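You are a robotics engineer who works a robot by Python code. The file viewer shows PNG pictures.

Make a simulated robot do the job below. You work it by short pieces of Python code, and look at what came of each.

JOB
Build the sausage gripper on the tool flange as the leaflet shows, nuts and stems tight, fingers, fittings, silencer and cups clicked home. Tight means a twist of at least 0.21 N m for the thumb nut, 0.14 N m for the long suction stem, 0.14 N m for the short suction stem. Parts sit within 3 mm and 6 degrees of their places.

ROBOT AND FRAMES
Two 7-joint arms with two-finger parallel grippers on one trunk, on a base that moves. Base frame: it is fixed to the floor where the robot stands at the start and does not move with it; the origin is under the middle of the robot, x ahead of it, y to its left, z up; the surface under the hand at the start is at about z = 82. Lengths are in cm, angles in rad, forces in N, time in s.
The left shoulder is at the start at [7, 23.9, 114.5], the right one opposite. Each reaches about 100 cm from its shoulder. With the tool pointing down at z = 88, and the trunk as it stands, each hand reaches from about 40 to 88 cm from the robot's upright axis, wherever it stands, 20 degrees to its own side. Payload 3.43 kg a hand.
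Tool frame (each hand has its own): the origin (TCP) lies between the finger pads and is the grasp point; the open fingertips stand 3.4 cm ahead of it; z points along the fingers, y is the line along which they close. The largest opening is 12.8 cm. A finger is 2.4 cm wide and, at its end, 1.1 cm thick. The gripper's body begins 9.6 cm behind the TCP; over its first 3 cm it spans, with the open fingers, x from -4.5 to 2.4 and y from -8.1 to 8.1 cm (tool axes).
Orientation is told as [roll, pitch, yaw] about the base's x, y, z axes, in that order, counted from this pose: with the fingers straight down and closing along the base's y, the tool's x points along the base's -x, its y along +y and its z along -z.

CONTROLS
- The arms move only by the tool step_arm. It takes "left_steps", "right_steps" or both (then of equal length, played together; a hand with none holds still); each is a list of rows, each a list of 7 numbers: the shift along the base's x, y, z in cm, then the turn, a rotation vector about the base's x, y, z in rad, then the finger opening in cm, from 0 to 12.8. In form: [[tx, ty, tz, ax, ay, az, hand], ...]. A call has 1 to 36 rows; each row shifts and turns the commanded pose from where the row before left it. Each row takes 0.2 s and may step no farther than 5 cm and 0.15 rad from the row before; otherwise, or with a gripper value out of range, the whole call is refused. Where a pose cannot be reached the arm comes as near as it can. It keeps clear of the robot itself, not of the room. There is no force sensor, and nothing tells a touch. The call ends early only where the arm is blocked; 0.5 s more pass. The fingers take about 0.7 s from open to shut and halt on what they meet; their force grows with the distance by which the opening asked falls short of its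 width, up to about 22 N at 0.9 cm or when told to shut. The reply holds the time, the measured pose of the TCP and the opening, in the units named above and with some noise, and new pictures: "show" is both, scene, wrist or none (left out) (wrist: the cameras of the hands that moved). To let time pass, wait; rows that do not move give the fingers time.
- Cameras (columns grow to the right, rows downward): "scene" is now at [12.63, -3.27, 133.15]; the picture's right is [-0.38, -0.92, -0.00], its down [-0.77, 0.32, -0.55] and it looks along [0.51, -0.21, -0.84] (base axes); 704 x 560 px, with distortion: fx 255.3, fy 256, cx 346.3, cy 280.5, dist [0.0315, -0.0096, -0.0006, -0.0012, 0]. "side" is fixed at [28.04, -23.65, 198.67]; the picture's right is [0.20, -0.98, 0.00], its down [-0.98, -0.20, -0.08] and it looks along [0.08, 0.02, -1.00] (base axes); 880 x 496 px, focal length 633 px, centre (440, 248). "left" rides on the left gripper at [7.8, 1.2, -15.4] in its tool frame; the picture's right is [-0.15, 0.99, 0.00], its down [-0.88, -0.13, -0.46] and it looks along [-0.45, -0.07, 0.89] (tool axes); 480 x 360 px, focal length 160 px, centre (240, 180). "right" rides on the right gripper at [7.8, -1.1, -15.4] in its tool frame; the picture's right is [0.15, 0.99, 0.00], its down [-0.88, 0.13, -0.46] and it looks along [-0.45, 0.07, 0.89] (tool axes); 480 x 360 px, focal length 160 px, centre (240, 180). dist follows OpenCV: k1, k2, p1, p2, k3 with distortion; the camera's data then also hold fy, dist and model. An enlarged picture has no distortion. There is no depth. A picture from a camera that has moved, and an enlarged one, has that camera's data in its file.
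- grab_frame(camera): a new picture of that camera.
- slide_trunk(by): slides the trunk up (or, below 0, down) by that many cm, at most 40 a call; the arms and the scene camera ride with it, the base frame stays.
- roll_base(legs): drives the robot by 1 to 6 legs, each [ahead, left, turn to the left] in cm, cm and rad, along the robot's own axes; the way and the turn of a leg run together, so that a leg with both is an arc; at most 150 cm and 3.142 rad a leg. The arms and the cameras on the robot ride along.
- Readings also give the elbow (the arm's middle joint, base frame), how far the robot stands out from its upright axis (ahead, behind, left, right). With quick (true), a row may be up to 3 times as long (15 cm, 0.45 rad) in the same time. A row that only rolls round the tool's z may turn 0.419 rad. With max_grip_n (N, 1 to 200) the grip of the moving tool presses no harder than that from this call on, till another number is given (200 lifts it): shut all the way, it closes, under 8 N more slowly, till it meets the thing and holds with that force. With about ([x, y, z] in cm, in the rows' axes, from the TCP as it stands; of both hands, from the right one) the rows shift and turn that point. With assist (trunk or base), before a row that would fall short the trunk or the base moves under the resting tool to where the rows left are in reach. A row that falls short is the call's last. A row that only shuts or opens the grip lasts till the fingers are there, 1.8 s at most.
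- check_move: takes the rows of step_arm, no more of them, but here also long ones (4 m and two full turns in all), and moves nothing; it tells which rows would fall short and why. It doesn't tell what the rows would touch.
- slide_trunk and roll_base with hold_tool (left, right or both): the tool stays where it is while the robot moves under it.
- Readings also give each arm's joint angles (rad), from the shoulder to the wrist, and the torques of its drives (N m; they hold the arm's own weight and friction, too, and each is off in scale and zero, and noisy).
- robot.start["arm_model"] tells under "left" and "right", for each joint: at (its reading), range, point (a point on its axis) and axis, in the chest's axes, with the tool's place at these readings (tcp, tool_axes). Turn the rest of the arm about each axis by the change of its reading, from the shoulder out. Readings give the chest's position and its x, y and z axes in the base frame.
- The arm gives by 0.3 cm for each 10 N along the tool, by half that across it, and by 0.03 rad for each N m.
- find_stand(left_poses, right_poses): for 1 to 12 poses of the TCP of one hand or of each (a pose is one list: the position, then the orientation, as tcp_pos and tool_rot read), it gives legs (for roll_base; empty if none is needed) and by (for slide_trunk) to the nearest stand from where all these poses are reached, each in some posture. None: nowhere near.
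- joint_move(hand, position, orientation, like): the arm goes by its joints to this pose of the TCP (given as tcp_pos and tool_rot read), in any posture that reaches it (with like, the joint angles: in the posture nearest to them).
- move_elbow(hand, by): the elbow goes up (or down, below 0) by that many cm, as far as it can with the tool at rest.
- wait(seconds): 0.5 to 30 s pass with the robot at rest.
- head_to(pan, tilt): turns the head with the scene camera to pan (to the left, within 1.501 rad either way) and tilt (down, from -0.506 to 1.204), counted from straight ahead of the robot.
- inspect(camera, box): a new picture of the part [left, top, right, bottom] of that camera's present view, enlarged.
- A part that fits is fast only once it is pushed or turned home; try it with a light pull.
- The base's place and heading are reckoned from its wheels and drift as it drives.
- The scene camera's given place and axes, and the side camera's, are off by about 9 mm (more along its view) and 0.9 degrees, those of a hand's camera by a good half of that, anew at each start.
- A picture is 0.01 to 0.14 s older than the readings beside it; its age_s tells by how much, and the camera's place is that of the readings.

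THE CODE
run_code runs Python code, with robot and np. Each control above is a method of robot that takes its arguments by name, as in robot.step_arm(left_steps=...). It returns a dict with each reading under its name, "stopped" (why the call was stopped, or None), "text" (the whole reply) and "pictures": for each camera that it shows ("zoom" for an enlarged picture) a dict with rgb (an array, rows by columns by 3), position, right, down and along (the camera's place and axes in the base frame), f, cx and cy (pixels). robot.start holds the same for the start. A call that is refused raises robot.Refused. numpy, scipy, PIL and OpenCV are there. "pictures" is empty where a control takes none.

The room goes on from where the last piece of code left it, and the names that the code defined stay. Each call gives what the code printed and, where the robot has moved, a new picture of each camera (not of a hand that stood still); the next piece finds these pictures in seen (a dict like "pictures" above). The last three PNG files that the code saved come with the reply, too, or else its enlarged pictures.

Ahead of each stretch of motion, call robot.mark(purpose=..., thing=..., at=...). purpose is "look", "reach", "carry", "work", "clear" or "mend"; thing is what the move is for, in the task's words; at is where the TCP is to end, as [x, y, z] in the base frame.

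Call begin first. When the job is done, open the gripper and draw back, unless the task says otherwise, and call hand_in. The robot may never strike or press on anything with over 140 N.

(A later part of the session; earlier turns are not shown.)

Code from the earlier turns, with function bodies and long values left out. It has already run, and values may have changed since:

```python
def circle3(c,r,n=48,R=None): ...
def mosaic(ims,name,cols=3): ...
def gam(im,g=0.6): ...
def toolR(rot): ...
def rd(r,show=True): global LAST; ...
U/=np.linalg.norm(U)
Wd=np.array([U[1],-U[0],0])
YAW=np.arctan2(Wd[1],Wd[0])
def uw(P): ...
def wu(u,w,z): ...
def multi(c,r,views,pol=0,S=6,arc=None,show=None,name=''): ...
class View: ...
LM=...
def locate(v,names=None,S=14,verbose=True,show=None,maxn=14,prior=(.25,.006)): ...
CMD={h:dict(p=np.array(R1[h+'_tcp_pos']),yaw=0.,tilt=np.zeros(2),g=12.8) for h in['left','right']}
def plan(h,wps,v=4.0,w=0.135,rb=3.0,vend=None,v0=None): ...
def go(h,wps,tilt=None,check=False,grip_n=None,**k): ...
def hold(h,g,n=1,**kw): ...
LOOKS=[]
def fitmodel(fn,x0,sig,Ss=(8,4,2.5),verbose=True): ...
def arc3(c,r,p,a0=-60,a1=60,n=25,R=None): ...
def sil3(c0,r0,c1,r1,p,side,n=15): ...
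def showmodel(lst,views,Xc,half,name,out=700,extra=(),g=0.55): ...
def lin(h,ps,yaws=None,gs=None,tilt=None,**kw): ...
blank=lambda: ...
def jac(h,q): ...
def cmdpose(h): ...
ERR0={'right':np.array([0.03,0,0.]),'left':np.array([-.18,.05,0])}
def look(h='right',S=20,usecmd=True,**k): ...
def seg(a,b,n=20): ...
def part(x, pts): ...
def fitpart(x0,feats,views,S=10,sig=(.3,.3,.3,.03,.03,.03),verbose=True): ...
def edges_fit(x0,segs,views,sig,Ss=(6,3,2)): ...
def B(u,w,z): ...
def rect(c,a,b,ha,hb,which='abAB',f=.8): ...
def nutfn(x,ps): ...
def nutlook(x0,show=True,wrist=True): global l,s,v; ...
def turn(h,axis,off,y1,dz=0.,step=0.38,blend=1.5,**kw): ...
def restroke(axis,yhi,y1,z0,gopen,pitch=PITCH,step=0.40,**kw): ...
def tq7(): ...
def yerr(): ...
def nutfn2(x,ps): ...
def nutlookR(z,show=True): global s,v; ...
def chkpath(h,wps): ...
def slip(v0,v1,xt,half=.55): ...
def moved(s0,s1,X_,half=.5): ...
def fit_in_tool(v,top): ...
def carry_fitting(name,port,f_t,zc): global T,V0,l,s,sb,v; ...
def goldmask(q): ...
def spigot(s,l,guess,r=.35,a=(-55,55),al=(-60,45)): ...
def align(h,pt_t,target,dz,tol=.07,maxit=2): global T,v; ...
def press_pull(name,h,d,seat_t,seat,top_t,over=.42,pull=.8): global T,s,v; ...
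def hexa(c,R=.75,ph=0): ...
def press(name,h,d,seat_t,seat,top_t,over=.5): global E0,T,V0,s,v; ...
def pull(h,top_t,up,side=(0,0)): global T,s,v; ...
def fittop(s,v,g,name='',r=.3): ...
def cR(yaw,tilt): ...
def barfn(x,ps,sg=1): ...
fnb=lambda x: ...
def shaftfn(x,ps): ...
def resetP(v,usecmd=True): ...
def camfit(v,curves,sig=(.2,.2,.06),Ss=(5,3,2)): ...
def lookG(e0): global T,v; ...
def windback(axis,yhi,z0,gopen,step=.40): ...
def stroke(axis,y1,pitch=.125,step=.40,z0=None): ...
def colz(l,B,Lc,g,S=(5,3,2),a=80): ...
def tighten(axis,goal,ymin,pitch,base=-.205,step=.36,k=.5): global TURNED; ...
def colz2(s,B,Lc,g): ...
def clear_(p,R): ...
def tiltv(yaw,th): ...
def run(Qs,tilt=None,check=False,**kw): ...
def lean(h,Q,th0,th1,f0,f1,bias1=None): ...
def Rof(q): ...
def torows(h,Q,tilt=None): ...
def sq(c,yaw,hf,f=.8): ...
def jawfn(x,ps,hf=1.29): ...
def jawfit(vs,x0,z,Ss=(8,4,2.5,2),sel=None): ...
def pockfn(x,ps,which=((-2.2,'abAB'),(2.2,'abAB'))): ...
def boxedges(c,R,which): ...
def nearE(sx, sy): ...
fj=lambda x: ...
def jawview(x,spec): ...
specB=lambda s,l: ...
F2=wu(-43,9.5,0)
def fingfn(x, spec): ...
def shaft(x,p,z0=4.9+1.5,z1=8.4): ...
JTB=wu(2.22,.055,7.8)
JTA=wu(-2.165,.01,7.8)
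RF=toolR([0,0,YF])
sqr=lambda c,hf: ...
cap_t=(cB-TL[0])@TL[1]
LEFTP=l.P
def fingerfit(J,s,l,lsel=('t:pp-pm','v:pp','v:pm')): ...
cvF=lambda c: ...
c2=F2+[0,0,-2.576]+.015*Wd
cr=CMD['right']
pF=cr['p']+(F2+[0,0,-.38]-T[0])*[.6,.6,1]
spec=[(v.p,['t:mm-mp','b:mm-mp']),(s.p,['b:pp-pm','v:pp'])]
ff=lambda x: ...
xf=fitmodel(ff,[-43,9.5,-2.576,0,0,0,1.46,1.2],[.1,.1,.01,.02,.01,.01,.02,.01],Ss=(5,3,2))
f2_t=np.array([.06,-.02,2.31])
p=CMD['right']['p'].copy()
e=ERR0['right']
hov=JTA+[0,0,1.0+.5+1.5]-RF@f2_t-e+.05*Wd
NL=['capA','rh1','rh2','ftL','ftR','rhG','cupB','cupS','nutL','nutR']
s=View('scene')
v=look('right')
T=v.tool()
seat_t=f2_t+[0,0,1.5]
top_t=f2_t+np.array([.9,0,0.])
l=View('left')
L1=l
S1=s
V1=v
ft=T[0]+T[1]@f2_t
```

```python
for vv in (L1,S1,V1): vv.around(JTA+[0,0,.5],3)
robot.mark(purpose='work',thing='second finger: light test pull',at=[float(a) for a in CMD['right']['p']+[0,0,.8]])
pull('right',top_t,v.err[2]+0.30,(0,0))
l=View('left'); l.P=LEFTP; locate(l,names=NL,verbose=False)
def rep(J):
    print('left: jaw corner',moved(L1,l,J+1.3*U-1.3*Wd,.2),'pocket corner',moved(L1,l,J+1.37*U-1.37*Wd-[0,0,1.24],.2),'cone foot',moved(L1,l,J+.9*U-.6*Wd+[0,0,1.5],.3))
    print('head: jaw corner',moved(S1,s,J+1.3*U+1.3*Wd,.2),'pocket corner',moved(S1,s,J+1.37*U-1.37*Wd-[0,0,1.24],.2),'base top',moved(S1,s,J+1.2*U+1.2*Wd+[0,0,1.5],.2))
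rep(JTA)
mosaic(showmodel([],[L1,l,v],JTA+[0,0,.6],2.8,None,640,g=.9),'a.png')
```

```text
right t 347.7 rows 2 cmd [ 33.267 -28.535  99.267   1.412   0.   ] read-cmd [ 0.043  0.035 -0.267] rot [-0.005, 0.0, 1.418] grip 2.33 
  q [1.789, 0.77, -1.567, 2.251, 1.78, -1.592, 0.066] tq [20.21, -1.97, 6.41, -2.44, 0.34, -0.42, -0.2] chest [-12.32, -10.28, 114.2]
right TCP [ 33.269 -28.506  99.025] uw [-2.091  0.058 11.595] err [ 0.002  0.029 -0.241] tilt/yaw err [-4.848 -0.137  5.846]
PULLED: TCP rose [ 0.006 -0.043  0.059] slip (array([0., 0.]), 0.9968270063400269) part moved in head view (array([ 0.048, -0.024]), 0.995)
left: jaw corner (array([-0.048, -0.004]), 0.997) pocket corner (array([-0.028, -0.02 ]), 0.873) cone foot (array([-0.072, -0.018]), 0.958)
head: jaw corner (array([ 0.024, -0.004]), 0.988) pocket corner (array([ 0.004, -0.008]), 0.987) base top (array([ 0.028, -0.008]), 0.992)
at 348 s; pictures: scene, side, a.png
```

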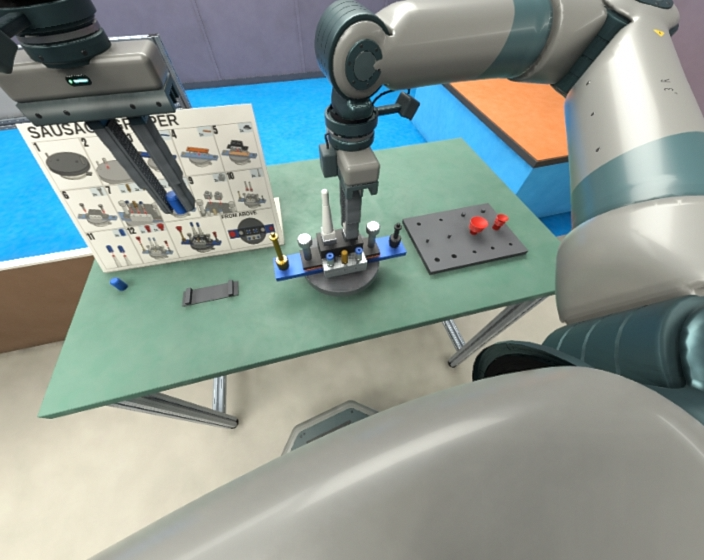

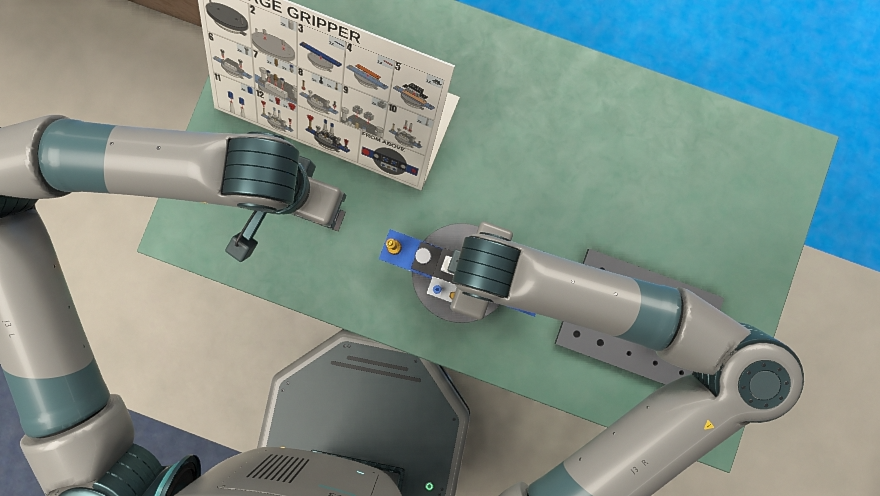

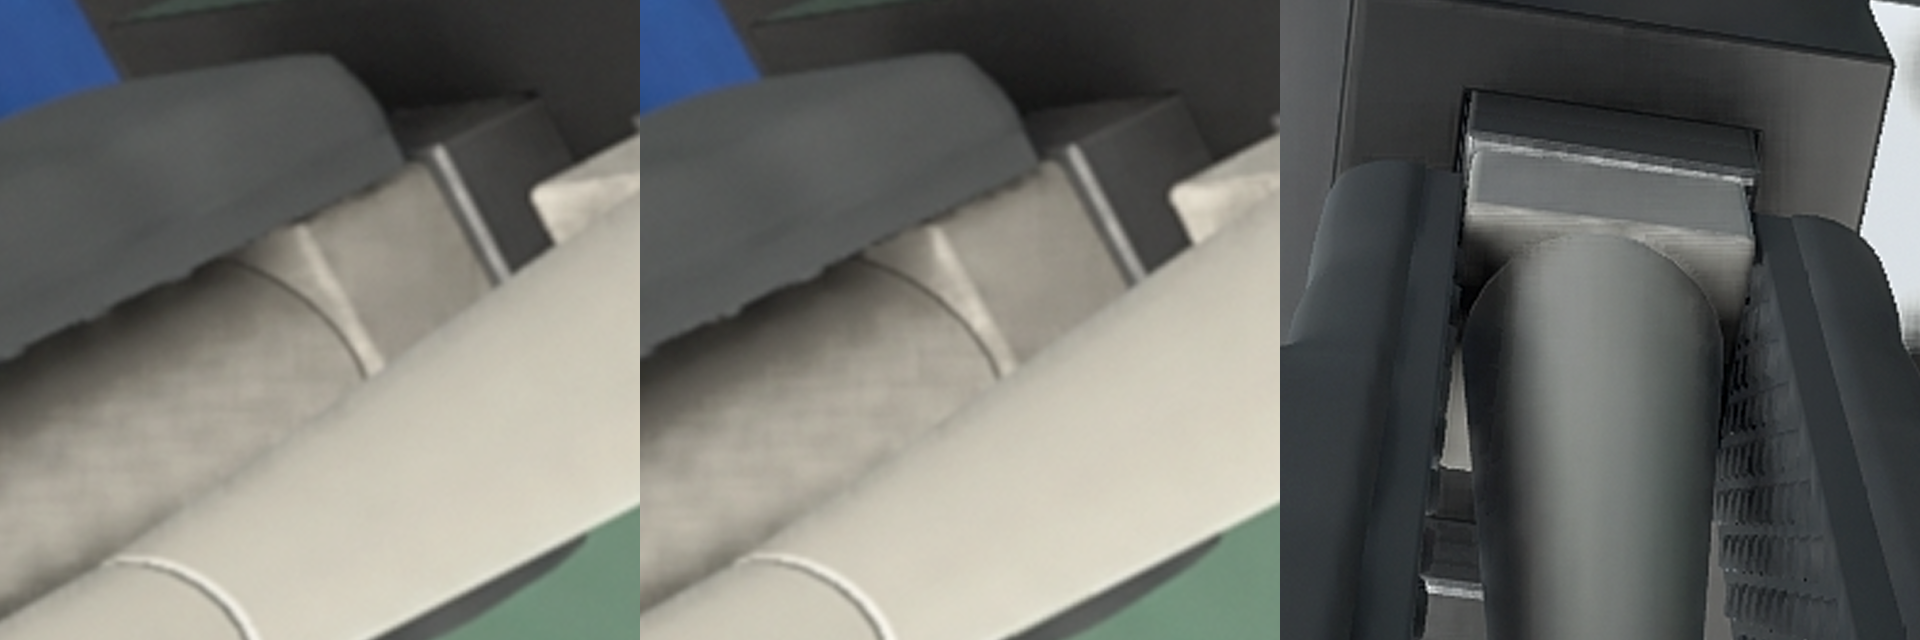

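```python
lin('right',[CMD['right']['p']+[0,0,.15]])
v=look('right',usecmd=False,verbose=False); T=v.tool(); s=View('scene'); locate(s,verbose=False)
l=View('left'); l.P=LEFTP; locate(l,names=NL,verbose=False); rep(JTA)
mosaic(showmodel([],[L1,l,v],JTA+[0,0,.6],2.8,None,640,g=.9),'a.png')
```

```text
right t 348.2 rows 1 cmd [ 33.267 -28.535  99.417   1.412   0.   ] read-cmd [-0.037 -0.045 -0.107] rot [-0.005, 0.0, 1.418] grip 2.33 
  q [1.792, 0.768, -1.564, 2.248, 1.785, -1.595, 0.065] tq [20.31, -2.94, 6.37, -3.34, 0.21, -0.47, -0.25] chest [-12.35, -10.28, 114.23]
right TCP [ 33.241 -28.51   99.256] uw [-2.1    0.031 11.825] err [-0.026  0.025 -0.161] tilt/yaw err [-4.053 -0.161  5.664]
left: jaw corner (array([-0.2  ,  0.028]), 0.994) pocket corner (array([-0.2  , -0.064]), 0.769) cone foot (array([-0.204,  0.042]), 0.996)
head: jaw corner (array([ 0.036, -0.116]), 0.903) pocket corner (array([ 0.004, -0.008]), 0.985) base top (array([ 0.028, -0.124]), 0.988)
at 348 s; pictures: scene, side, a.png
```

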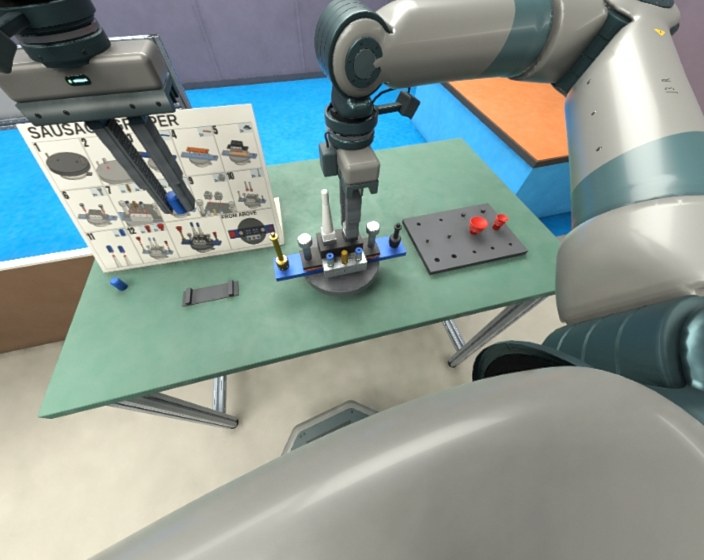

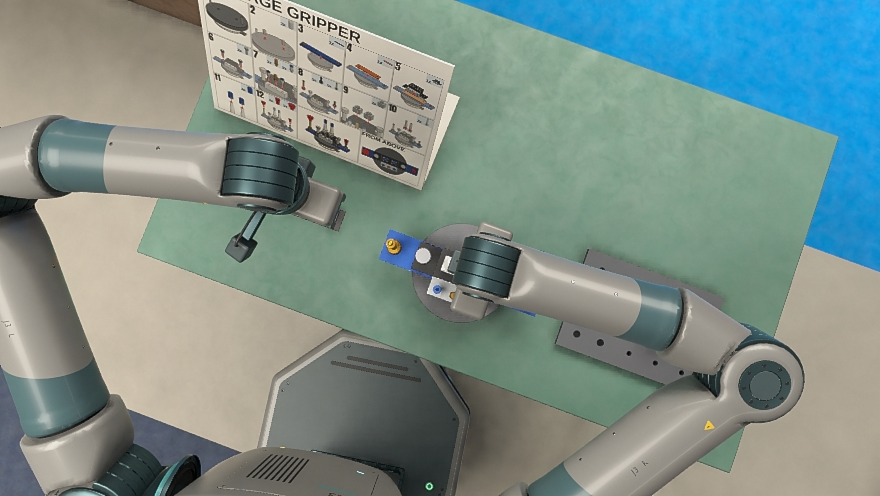

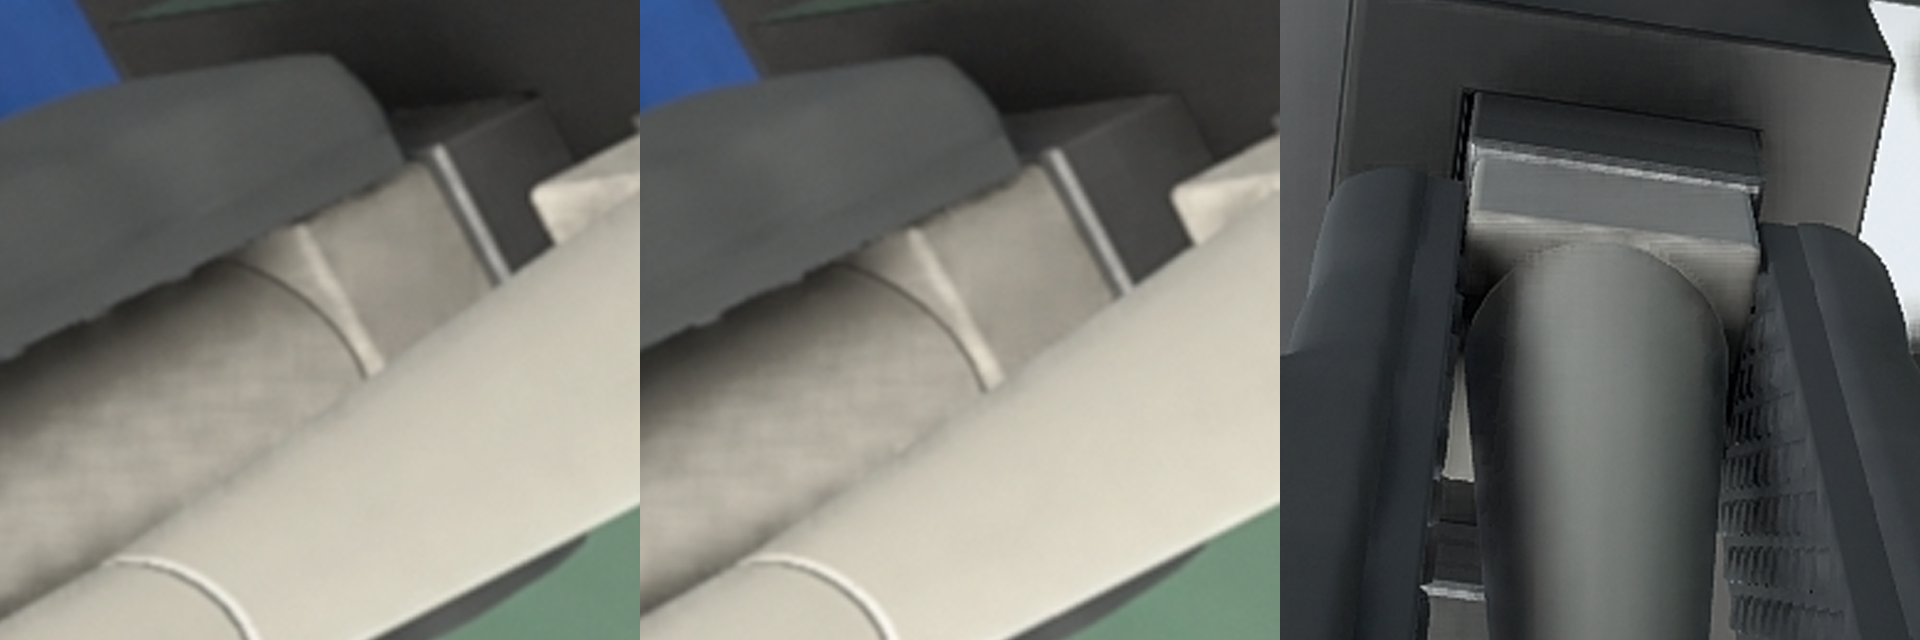

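```python
for i,(h_,p_,y_,t_,e_,a_,q_) in enumerate(LOOKS):
    u_=uw(p_)
    if h_=='right' and abs(u_[1]+4.4)<.6 and abs(u_[0])<3.6: print(i,'cmd uw',u_.round(3),'actual z %.3f'%(u_[2]+e_[2]),'err',e_.round(3),'q',q_[:4])
```

```text
Traceback (most recent call last):
  File "code156", line 2, in <module>
    for i,(h_,p_,y_,t_,e_,a_,q_) in enumerate(LOOKS):
          ^^^^^^^^^^^^^^^^^^^^^^
ValueError: not enough values to unpack (expected 7, got 6)
at 348 s; pictures: none, as the robot has not moved
```

```python
for i,r_ in enumerate(LOOKS):
    if len(r_)<7: continue
    h_,p_,y_,t_,e_,a_,q_=r_; u_=uw(p_)
    if h_=='right' and abs(u_[1]+4.4)<.6 and abs(u_[0])<3.6: print(i,'cmd uw',u_.round(3),'actual z %.3f'%(u_[2]+e_[2]),'err',e_.round(3),'q',q_[:6])
```

```text
45 cmd uw [ 0.12  -4.39   9.729] actual z 9.893 err [ 0.091 -0.061  0.164] q [1.765, 0.705, -1.571, 2.358, 1.759, -1.557]
47 cmd uw [ 0.12  -4.41   7.869] actual z 8.383 err [ 0.08  -0.085  0.514] q [1.735, 0.707, -1.588, 2.367, 1.716, -1.545]
48 cmd uw [ 0.12  -4.41   8.549] actual z 8.381 err [ 0.093 -0.086 -0.168] q [1.737, 0.707, -1.587, 2.367, 1.719, -1.545]
49 cmd uw [ 0.12  -4.41   8.719] actual z 8.385 err [ 0.094 -0.083 -0.335] q [1.737, 0.705, -1.587, 2.367, 1.719, -1.546]
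53 cmd uw [ 2.995 -4.545  9.807] actual z 9.806 err [-0.044  0.109 -0.002] q [1.756, 0.62, -1.569, 2.33, 1.751, -1.546]
54 cmd uw [ 2.861 -4.335  9.687] actual z 9.766 err [-0.08   0.007  0.079] q [1.752, 0.628, -1.571, 2.327, 1.747, -1.548]
55 cmd uw [ 2.948 -4.318  9.639] actual z 9.691 err [-0.069 -0.08   0.052] q [1.752, 0.627, -1.571, 2.327, 1.745, -1.548]
56 cmd uw [ 3.048 -4.318  9.559] actual z 9.596 err [-0.04  -0.037  0.036] q [1.751, 0.623, -1.573, 2.325, 1.744, -1.546]
57 cmd uw [ 3.036 -4.331  8.146] actual z 8.634 err [-0.11  -0.06   0.487] q [1.731, 0.621, -1.585, 2.328, 1.716, -1.541]
58 cmd uw [ 3.036 -4.331  9.037] actual z 8.636 err [-0.09  -0.057 -0.401] q [1.733, 0.621, -1.583, 2.327, 1.724, -1.543]
62 cmd uw [-2.8   -4.231  9.556] actual z 9.600 err [-0.096  0.059  0.044] q [1.747, 0.785, -1.562, 2.391, 1.749, -1.574]
63 cmd uw [-2.856 -4.062  9.406] actual z 9.439 err [-0.12  -0.008  0.033] q [1.744, 0.787, -1.564, 2.388, 1.745, -1.574]
64 cmd uw [-2.786 -4.062  7.808] actual z 8.437 err [-0.06  -0.032  0.629] q [1.721, 0.785, -1.576, 2.384, 1.717, -1.567]
65 cmd uw [-2.838 -4.135  8.608] actual z 8.431 err [ 0.024  0.004 -0.177] q [1.723, 0.785, -1.573, 2.389, 1.721, -1.569]
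66 cmd uw [ 2.951 -4.298 10.817] actual z 10.931 err [-0.102 -0.123  0.114] q [1.773, 0.627, -1.555, 2.318, 1.782, -1.562]
67 cmd uw [ 3.071 -4.298  8.817] actual z 8.703 err [-0.159 -0.054 -0.114] q [1.735, 0.621, -1.58, 2.33, 1.724, -1.546]
68 cmd uw [ 3.071 -4.298  8.817] actual z 8.670 err [-0.137  0.012 -0.146] q [1.733, 0.618, -1.581, 2.327, 1.726, -1.546]
69 cmd uw [ 3.071 -4.298  8.136] actual z 8.515 err [-0.124 -0.048  0.379] q [1.73, 0.618, -1.583, 2.325, 1.721, -1.546]
70 cmd uw [ 3.011 -4.328  7.886] actual z 8.518 err [-0.09   0.005  0.633] q [1.73, 0.62, -1.583, 2.323, 1.721, -1.546]
71 cmd uw [ 3.005 -4.367  8.718] actual z 8.980 err [-0.122 -0.039  0.262] q [1.738, 0.621, -1.574, 2.332, 1.731, -1.55]
72 cmd uw [ 3.005 -4.367  9.618] actual z 9.608 err [-0.14  -0.061 -0.011] q [1.747, 0.621, -1.566, 2.328, 1.747, -1.555]
73 cmd uw [ 3.045 -4.317  7.847] actual z 8.504 err [-0.123 -0.051  0.657] q [1.726, 0.62, -1.58, 2.328, 1.714, -1.548]
74 cmd uw [ 3.038 -4.357  8.644] actual z 8.493 err [-0.072 -0.052 -0.151] q [1.728, 0.62, -1.578, 2.33, 1.717, -1.55]
at 348 s; pictures: none, as the robot has not moved
```

```python
h='right'; p=CMD[h]['p'].copy(); y=CMD[h]['yaw']; pd=p.copy(); pd[2]=98.92
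robot.mark(purpose='work',thing='second finger: seat its jaw again',at=[float(a) for a in pd])
run({h:np.array([np.r_[p,y,0],np.r_[p-[0,0,.3],y,0],np.r_[pd,y,0]])})
hold(h,3.7)
p1=wu(2.2,.11,0)-[0,.02,0]; p1[2]=99.15
robot.mark(purpose='reach',thing='first finger, for its test pull',at=[float(a) for a in p1])
go(h,[(pd+[0,0,.35]+1.2*U,None,3.7),(p1,None,3.5)],v=1.6,rb=1.0,v0=.6,vend=.4)
hold(h,0)
s=View('scene'); locate(s,verbose=False); v=look(h,usecmd=False); T=v.tool(); l=View('left'); l.P=LEFTP; locate(l,names=NL,verbose=False)
L1,S1,V1=l,s,v
for vv in (L1,S1,V1): vv.around(JTB+[0,0,.5],3)
showmodel([],[s,l,v],JTB+[0,0,.6]-1.5*U,4,'a.png',640,g=.9); pass
```

```text
right t 349.0 rows 2 cmd [ 33.267 -28.535  98.92    1.412   0.   ] read-cmd [-0.007  0.035  0.09 ] rot [-0.006, 0.0, 1.418] grip 2.33 
  q [1.787, 0.768, -1.567, 2.248, 1.778, -1.593, 0.065] tq [17.94, -3.06, 4.81, -3.12, -0.03, -0.3, -0.25] chest [-12.24, -10.39, 114.3]
right t 349.6 rows 1 cmd [ 33.267 -28.535  98.92    1.412   3.7  ] read-cmd [ 0.033  0.115 -0.07 ] rot [-0.006, -0.002, 1.417] grip 3.66 
  q [1.784, 0.768, -1.569, 2.248, 1.775, -1.592, 0.065] tq [19.97, -2.35, 6.26, -2.58, 0.11, -0.15, -0.21] chest [-12.19, -10.41, 114.29]
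right t 351.9 rows 5 cmd [ 33.998 -24.297  99.15    1.412   3.5  ] read-cmd [-0.118  0.107  0.05 ] rot [-0.004, 0.0, 1.417] grip 3.48 
  q [1.782, 0.653, -1.56, 2.199, 1.78, -1.587, 0.129] tq [20.11, -1.78, 6.07, -2.63, 0.01, -0.14, -0.27] chest [-12.19, -10.39, 114.29]
right t 352.4 rows 1 cmd [ 33.998 -24.297  99.15    1.412   0.   ] read-cmd [-0.108  0.097  0.04 ] rot [-0.003, 0.001, 1.417] grip 2.35 
  q [1.782, 0.653, -1.56, 2.197, 1.782, -1.587, 0.127] tq [20.47, -2.12, 6.29, -3.27, 0.1, -0.21, -0.24] chest [-12.19, -10.39, 114.29]
right loc [-0.125 -0.046  0.002] [1.076 1.668 1.618] rim:0.1 ftL:0.2 ftR:0.1
right TCP [ 33.984 -24.259  99.161] uw [ 2.216  0.093 11.73 ] err [-0.014  0.038  0.011] tilt/yaw err [-0.951  2.368  3.98 ]
at 352 s; pictures: scene, right, side, a.png
```

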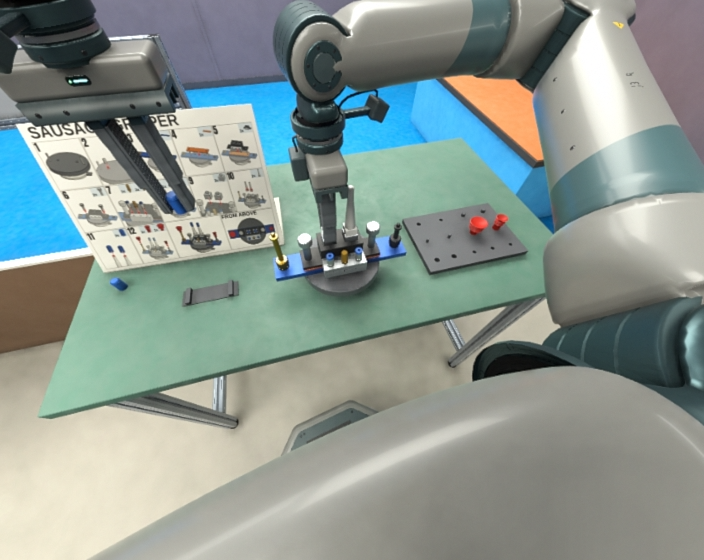

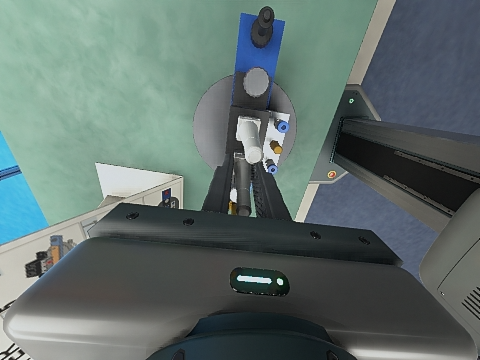

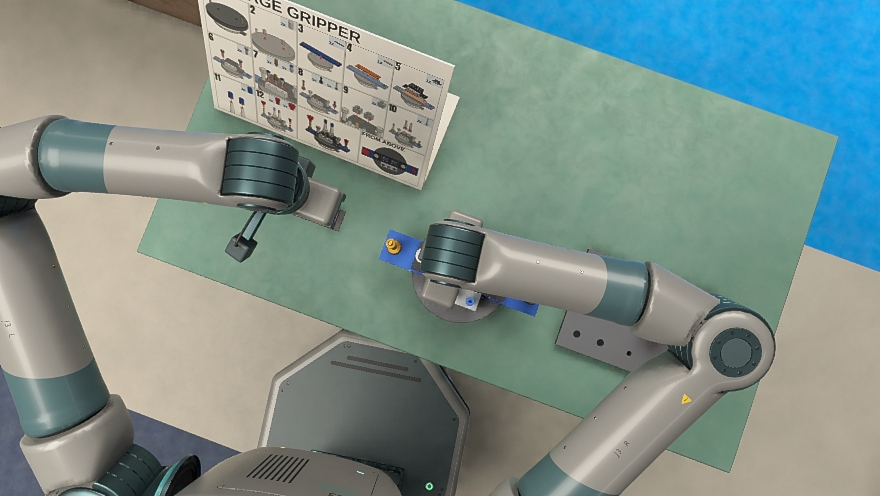

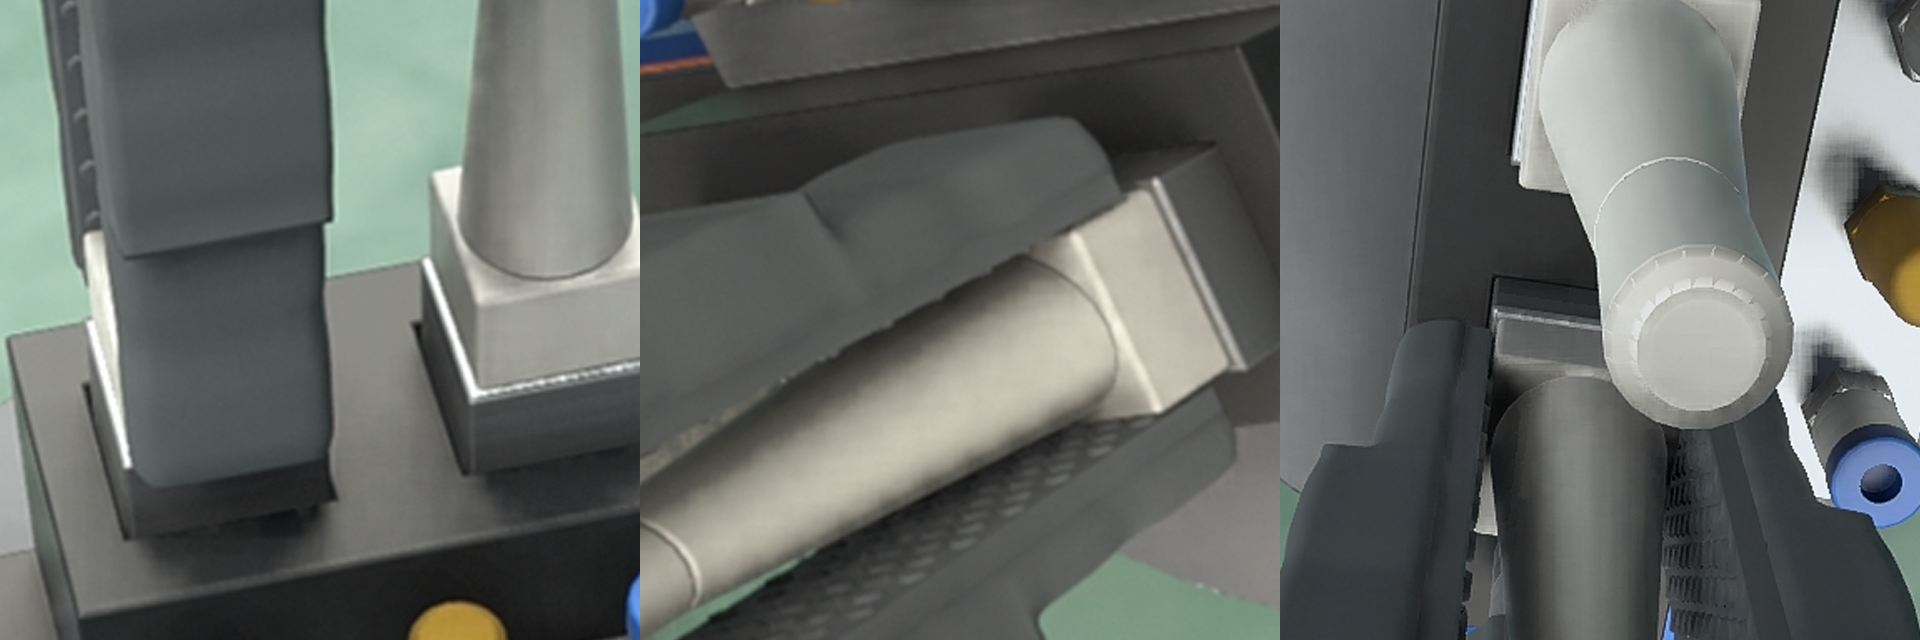

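```python
p=CMD[h]['p'].copy()
robot.mark(purpose='work',thing='first finger: light test pull',at=[float(a) for a in p+[0,0,.42]])
lin(h,[p+[0,0,.22],p+[0,0,.42]])
v=look('right',usecmd=False,verbose=False); T=v.tool(); s=View('scene'); locate(s,verbose=False)
l=View('left'); l.P=LEFTP; locate(l,names=NL,verbose=False)
J=JTB; print('left: jaw corner',moved(L1,l,J+1.3*U-1.3*Wd,.35),'cone foot',moved(L1,l,J+.9*U-.6*Wd+[0,0,1.5],.35))
mosaic(showmodel([],[L1,l,v],JTB+[0,0,.6],2.8,None,640,g=.9),'a.png')
```

```text
right t 353.3 rows 2 cmd [ 33.998 -24.297  99.57    1.412   0.   ] read-cmd [ 0.062  0.137 -0.15 ] rot [-0.003, 0.001, 1.417] grip 2.35 
  q [1.785, 0.653, -1.557, 2.196, 1.787, -1.59, 0.126] tq [21.35, -2.64, 6.68, -3.54, 0.08, -0.3, -0.28] chest [-12.19, -10.39, 114.29]
right TCP [ 33.996 -24.253  99.386] uw [ 2.223  0.105 11.956] err [-0.002  0.044 -0.184] tilt/yaw err [-0.495  2.425  4.519]
left: jaw corner (array([-0.119,  0.077]), 0.996) cone foot (array([-0.112,  0.091]), 0.983)
at 353 s; pictures: scene, side, a.png
```

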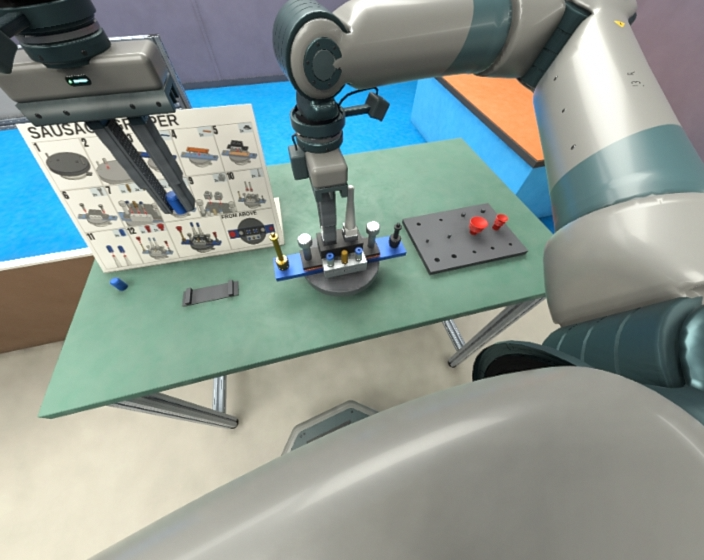

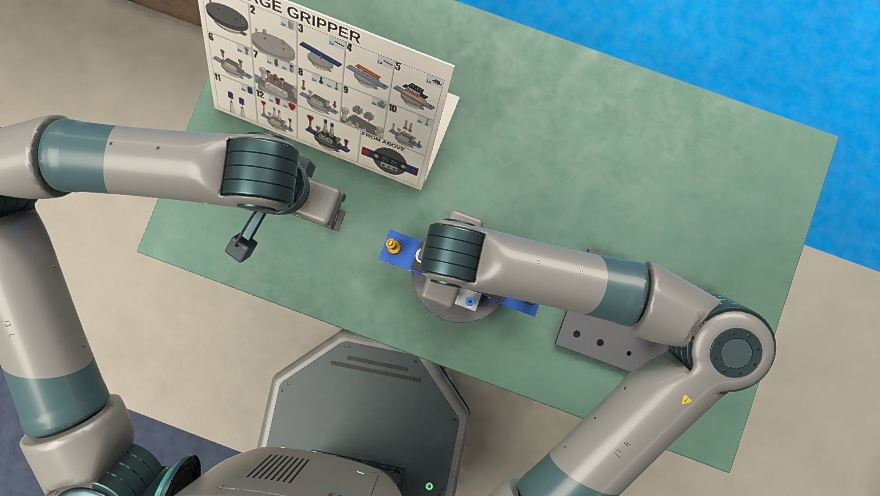

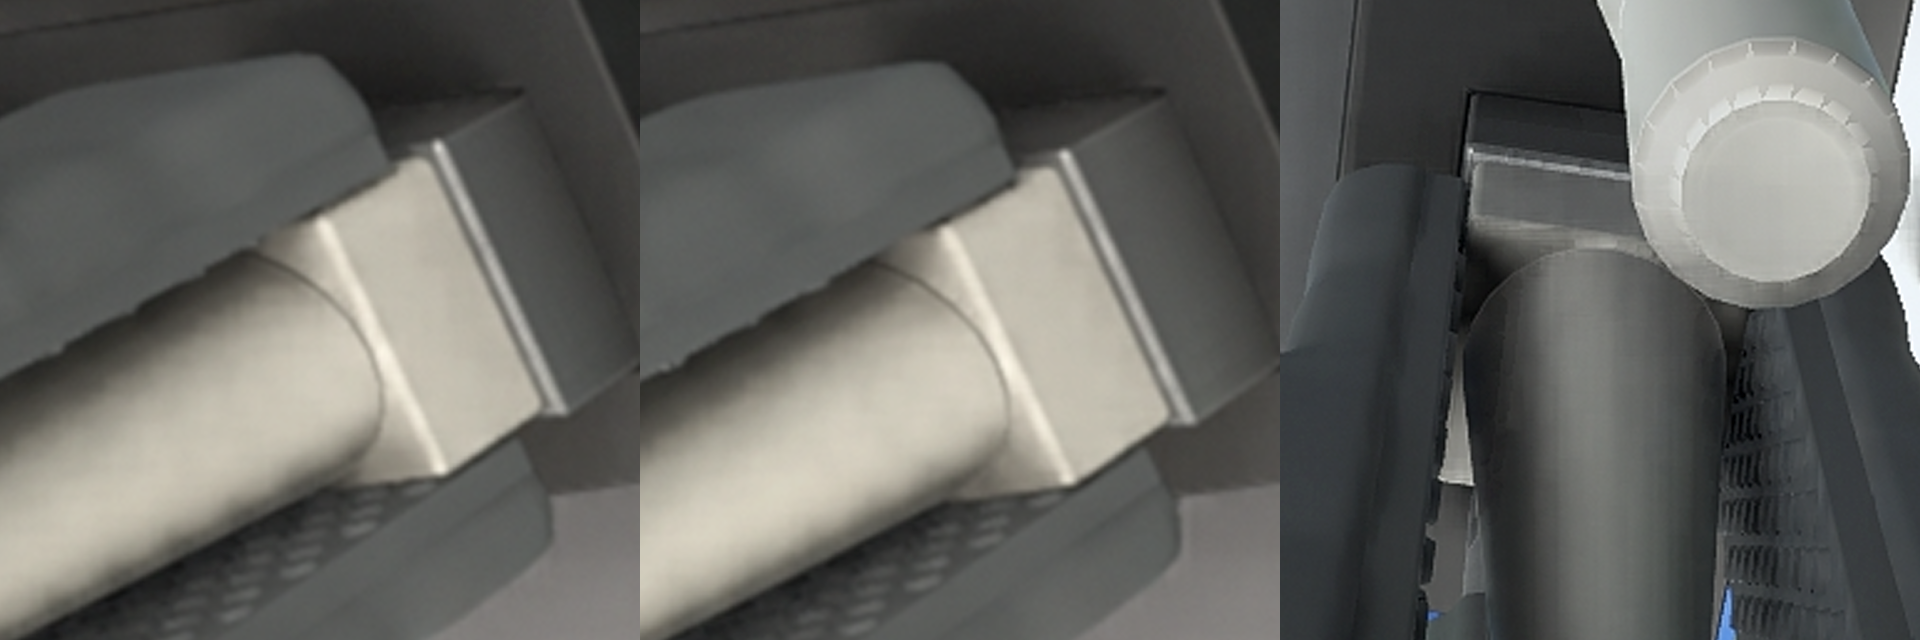

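```python
p=CMD[h]['p'].copy(); y=CMD[h]['yaw']; pd=p.copy(); pd[2]=99.06; e=ERR0['right']
robot.mark(purpose='work',thing='first finger: seat its jaw again',at=[float(a) for a in pd])
run({h:np.array([np.r_[p,y,0],np.r_[p-[0,0,.3],y,0],np.r_[pd,y,0]])})
robot.mark(purpose='clear',thing='first finger',at=[float(a) for a in pd+[0,0,2]-10*U])
hold(h,4.2)
CUB=np.array(LM['cupB'][0]); CUS=np.array(LM['cupS'][0]); YC=2.45
QR=plan('right',[(pd+[0,0,1.8]-1.5*U,None,4.4),(pd+[0,0,2.2]-10.5*U,None,4.6),(CUB+[0,0,10.5]+3*U-e,YC,5.6),(CUB+[0,0,4.6]-e,YC,5.6)],rb=[1.2,1.5,4],v0=1.0)
TIPA=wu(-2.14,.07,18.3); TIPB=wu(2.22,.11,18.3); RL=toolR([0,0,YAW])
hovL=TIPA+[0,0,2.9+.6]-RL@cap_t-np.array([-.15,.12,.12])
Q2=plan('left',[(hovL+[0,0,1.6]+7*U,None,None),(hovL+[0,0,1.4]+1.0*U,None,None),(hovL,None,None)],v=3,rb=[3,1.2],v0=.6)
k=len(QR)-len(Q2); QL=np.r_[np.repeat(Q2[:1],max(k,4),0),Q2]
for a_,b_ in zip(QR[::2],QL[::2]): print(uw(a_[:3]).round(1),round(a_[3],2),uw(b_[:3]).round(1))
robot.mark(purpose='carry',thing='first cap (the right hand reaches for the big cup)',at=[float(a) for a in hovL])
run({'right':QR,'left':QL},{'right':(-.005,-.003),'left':(0.,-.002)})
s=View('scene'); locate(s); v=look('right'); l=look('left'); TL=l.tool()
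ct=TL[0]+TL[1]@cap_t; print('cap bottom off',uw(ct)-uw(TIPA)-[0,0,2.9])
mosaic(showmodel([],[s,l],TIPA+[0,0,1]+1.5*U,4.5,None,640,extra=[circle3(ct,.68),circle3(ct-[0,0,2.9],.95),circle3(TIPA-[0,0,.2],.6),circle3(TIPB-[0,0,.2],.6)],g=.9)+showmodel([],[v],CUB,5,None,640,extra=[circle3(CUB,2.1)],g=.9),'a.png')
```

```text
right t 353.9 rows 2 cmd [ 33.998 -24.297  99.06    1.412   0.   ] read-cmd [-0.048  0.157  0.11 ] rot [-0.005, -0.001, 1.417] grip 2.35 
  q [1.778, 0.656, -1.559, 2.199, 1.778, -1.587, 0.127] tq [18.76, -2.7, 4.73, -2.98, 0.06, -0.35, -0.19] chest [-12.22, -10.36, 114.3]
right t 354.5 rows 1 cmd [ 33.998 -24.297  99.06    1.412   4.2  ] read-cmd [ 0.062  0.047 -0.14 ] rot [-0.003, 0.001, 1.417] grip 4.14 
  q [1.777, 0.654, -1.562, 2.199, 1.777, -1.585, 0.127] tq [20.89, -1.68, 6.33, -2.67, 0.1, -0.15, -0.19] chest [-12.2, -10.27, 114.23]
[ 2.2  0.1 11.6] 1.41 [24.   0.2 22.5]
[-1.5  0.1 13.5] 1.41 [24.   0.2 22.5]
[-9.2  0.2 13.7] 1.45 [24.   0.2 22.5]
[-15.7   1.   12.7] 1.72 [21.   0.2 22.8]
[-22.1   1.7  11.7] 1.98 [15.4  0.2 23.3]
[-28.5   2.4  10.7] 2.25 [ 9.6  0.2 23.9]
[-34.    2.9   8.5] 2.44 [ 3.9  0.3 24.3]
[-36.   3.   5.] 2.45 [-0.4  0.3 24.1]
right t 359.1 rows 16 cmd [ 30.721 -62.951  91.506   2.45    5.6  ] read-cmd [ 0.019 -0.099 -0.106] rot [0.004, 0.001, 2.454] grip 5.54 
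  q [1.581, 1.518, -1.552, 2.049, 1.578, -1.597, -1.922] tq [10.16, -0.96, 6.78, -1.38, 0.08, -0.18, -0.25] chest [-12.49, -10.42, 114.12]
left t 359.1 rows 16 cmd [ 33.442 -28.677 110.161  -0.158   0.   ] read-cmd [-0.072  0.297  0.119] rot [-0.001, -0.001, -0.159] grip 1.81 
  q [1.981, -0.11, -1.497, 1.522, -1.168, 1.609, -1.646] tq [21.01, 4.4, 9.54, -2.36, 0.05, -0.01, 0.08] chest [-12.49, -10.42, 114.12]
scene loc [-0.038  0.015 -0.019] [ 0.227  0.288 -0.568] capA:0.3 cupB:0.8 rh1:0.1 rh2:0.1 nutL:0.2 nutR:0.2 rhG:0.1 ftL:0.1 ftR:0.1
right loc [ 0.053 -0.092  0.089] [1.159 0.188 1.687] cupB:0.2 cupS:0.1 rhG:0.0
right TCP [ 30.772 -63.031  91.377] uw [-36.578   3.041   3.946] err [ 0.052 -0.08  -0.129] tilt/yaw err [4.761 2.278 2.583]
left loc [ 0.294  0.169 -0.026] [ 2.84  -1.829  0.95 ] rim:0.1 rh1:0.1 rh2:0.1 nutL:0.2 nutR:0.2 rhG:0.2 ftL:0.1 ftR:0.1
left TCP [ 33.389 -28.405 110.258] uw [-1.973  0.16  22.827] err [-0.053  0.272  0.097] tilt/yaw err [-1.771  1.974 -2.224]
cap bottom off [0.163 0.07  0.577]
at 359 s; pictures: scene, right, left, side, a.png
```

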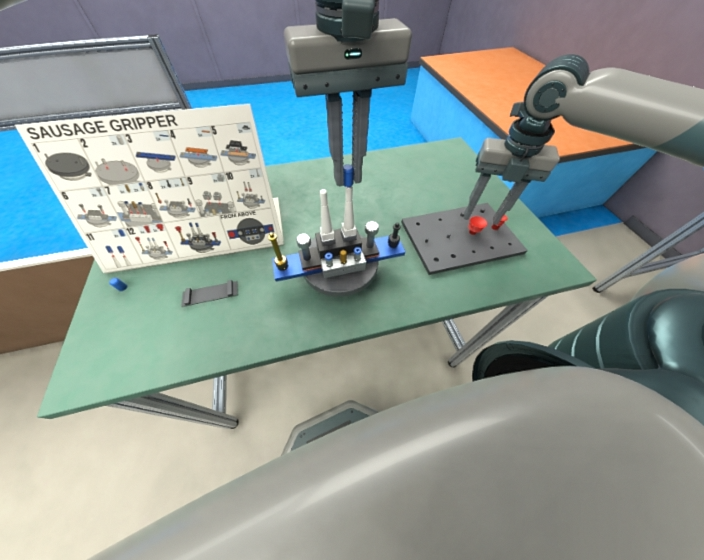

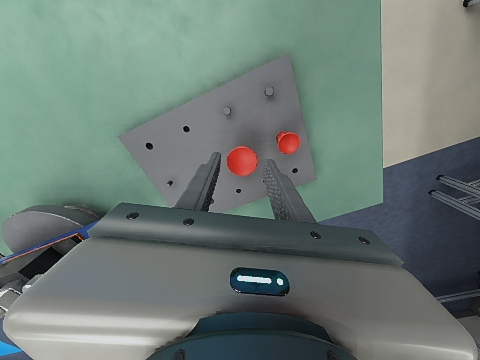

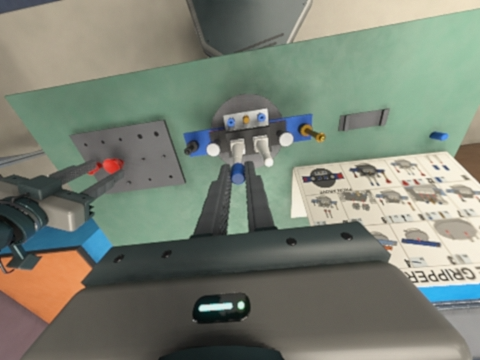

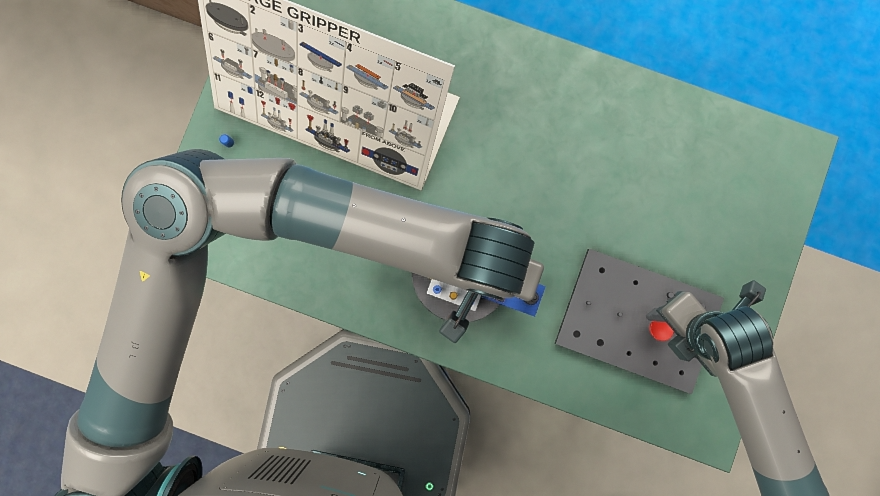

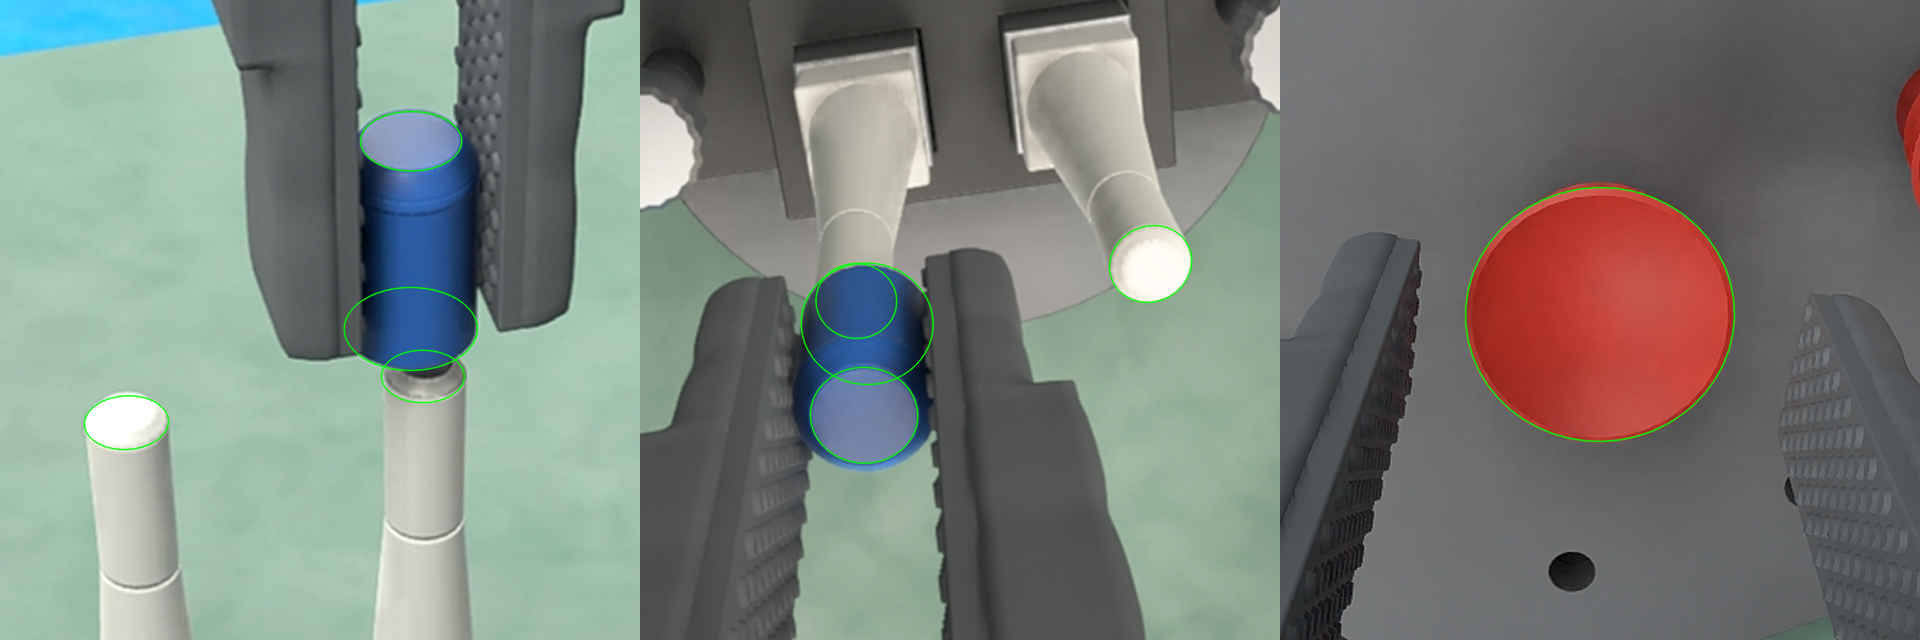

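```python
for vv in (s,l): vv.around(TIPA,2); vv.around(TIPB,2); vv.around(TIPA-[0,0,3],2); vv.around(TIPB-[0,0,3],2)
def tipfn(x,ps,z0,z1):
    a=wu(x[0],x[1],z0); b=wu(x[0],x[1],z1); o=[]
    for p in ps: o+=[(p,sil3(a,.6,b,.6,p,sd_)) for sd_ in (1,-1)]+[(p,arc3(wu(x[0],x[1],x[2]),.63,p,-60,60))]
    return o
tA=fitmodel(lambda x:tipfn(x,[s.p,l.p],15.7,17.0),[-2.16,.07,15.35],[.1,.1,.1],Ss=(6,3,2))
tB=fitmodel(lambda x:tipfn(x,[s.p,l.p],15.7,17.6),[2.22,.11,15.35],[.1,.1,.1],Ss=(6,3,2))
cB_,_=multi(TIPB-[0,0,.2],.6,[s.p,l.p],0,4,name='tipB')
mosaic([gam(s.crop(CUB-[0,0,1.7],3.5,600)['rgb'],.9),gam(l.crop(CUB-[0,0,1.7],3.5,600)['rgb'],.9),gam(v.crop(CUS-[0,0,1.7],3.5,600)['rgb'],.9)]+showmodel(tipfn(tA,[s.p,l.p],15.7,17)+tipfn(tB,[s.p,l.p],15.7,17.6),[s,l],wu(0,0,16.5),4,None,600,g=1.),'a.png')
```

```text
fit [-2.194  0.162 15.604] +- [0.003 0.008 0.011] med res [0.05, 0.02, 0.27, 0.17, 0.21, 0.37]
fit [ 2.229  0.141 15.623] +- [0.003 0.007 0.011] med res [0.14, 0.63, 0.37, 1.54, 0.08, 0.42]
tipB [ 33.996 -24.258 105.523] r 0.605 [[0.1, 0.0], [0.1, 0.0]] [ 2.219  0.105 18.092]
at 359 s; pictures: a.png
```

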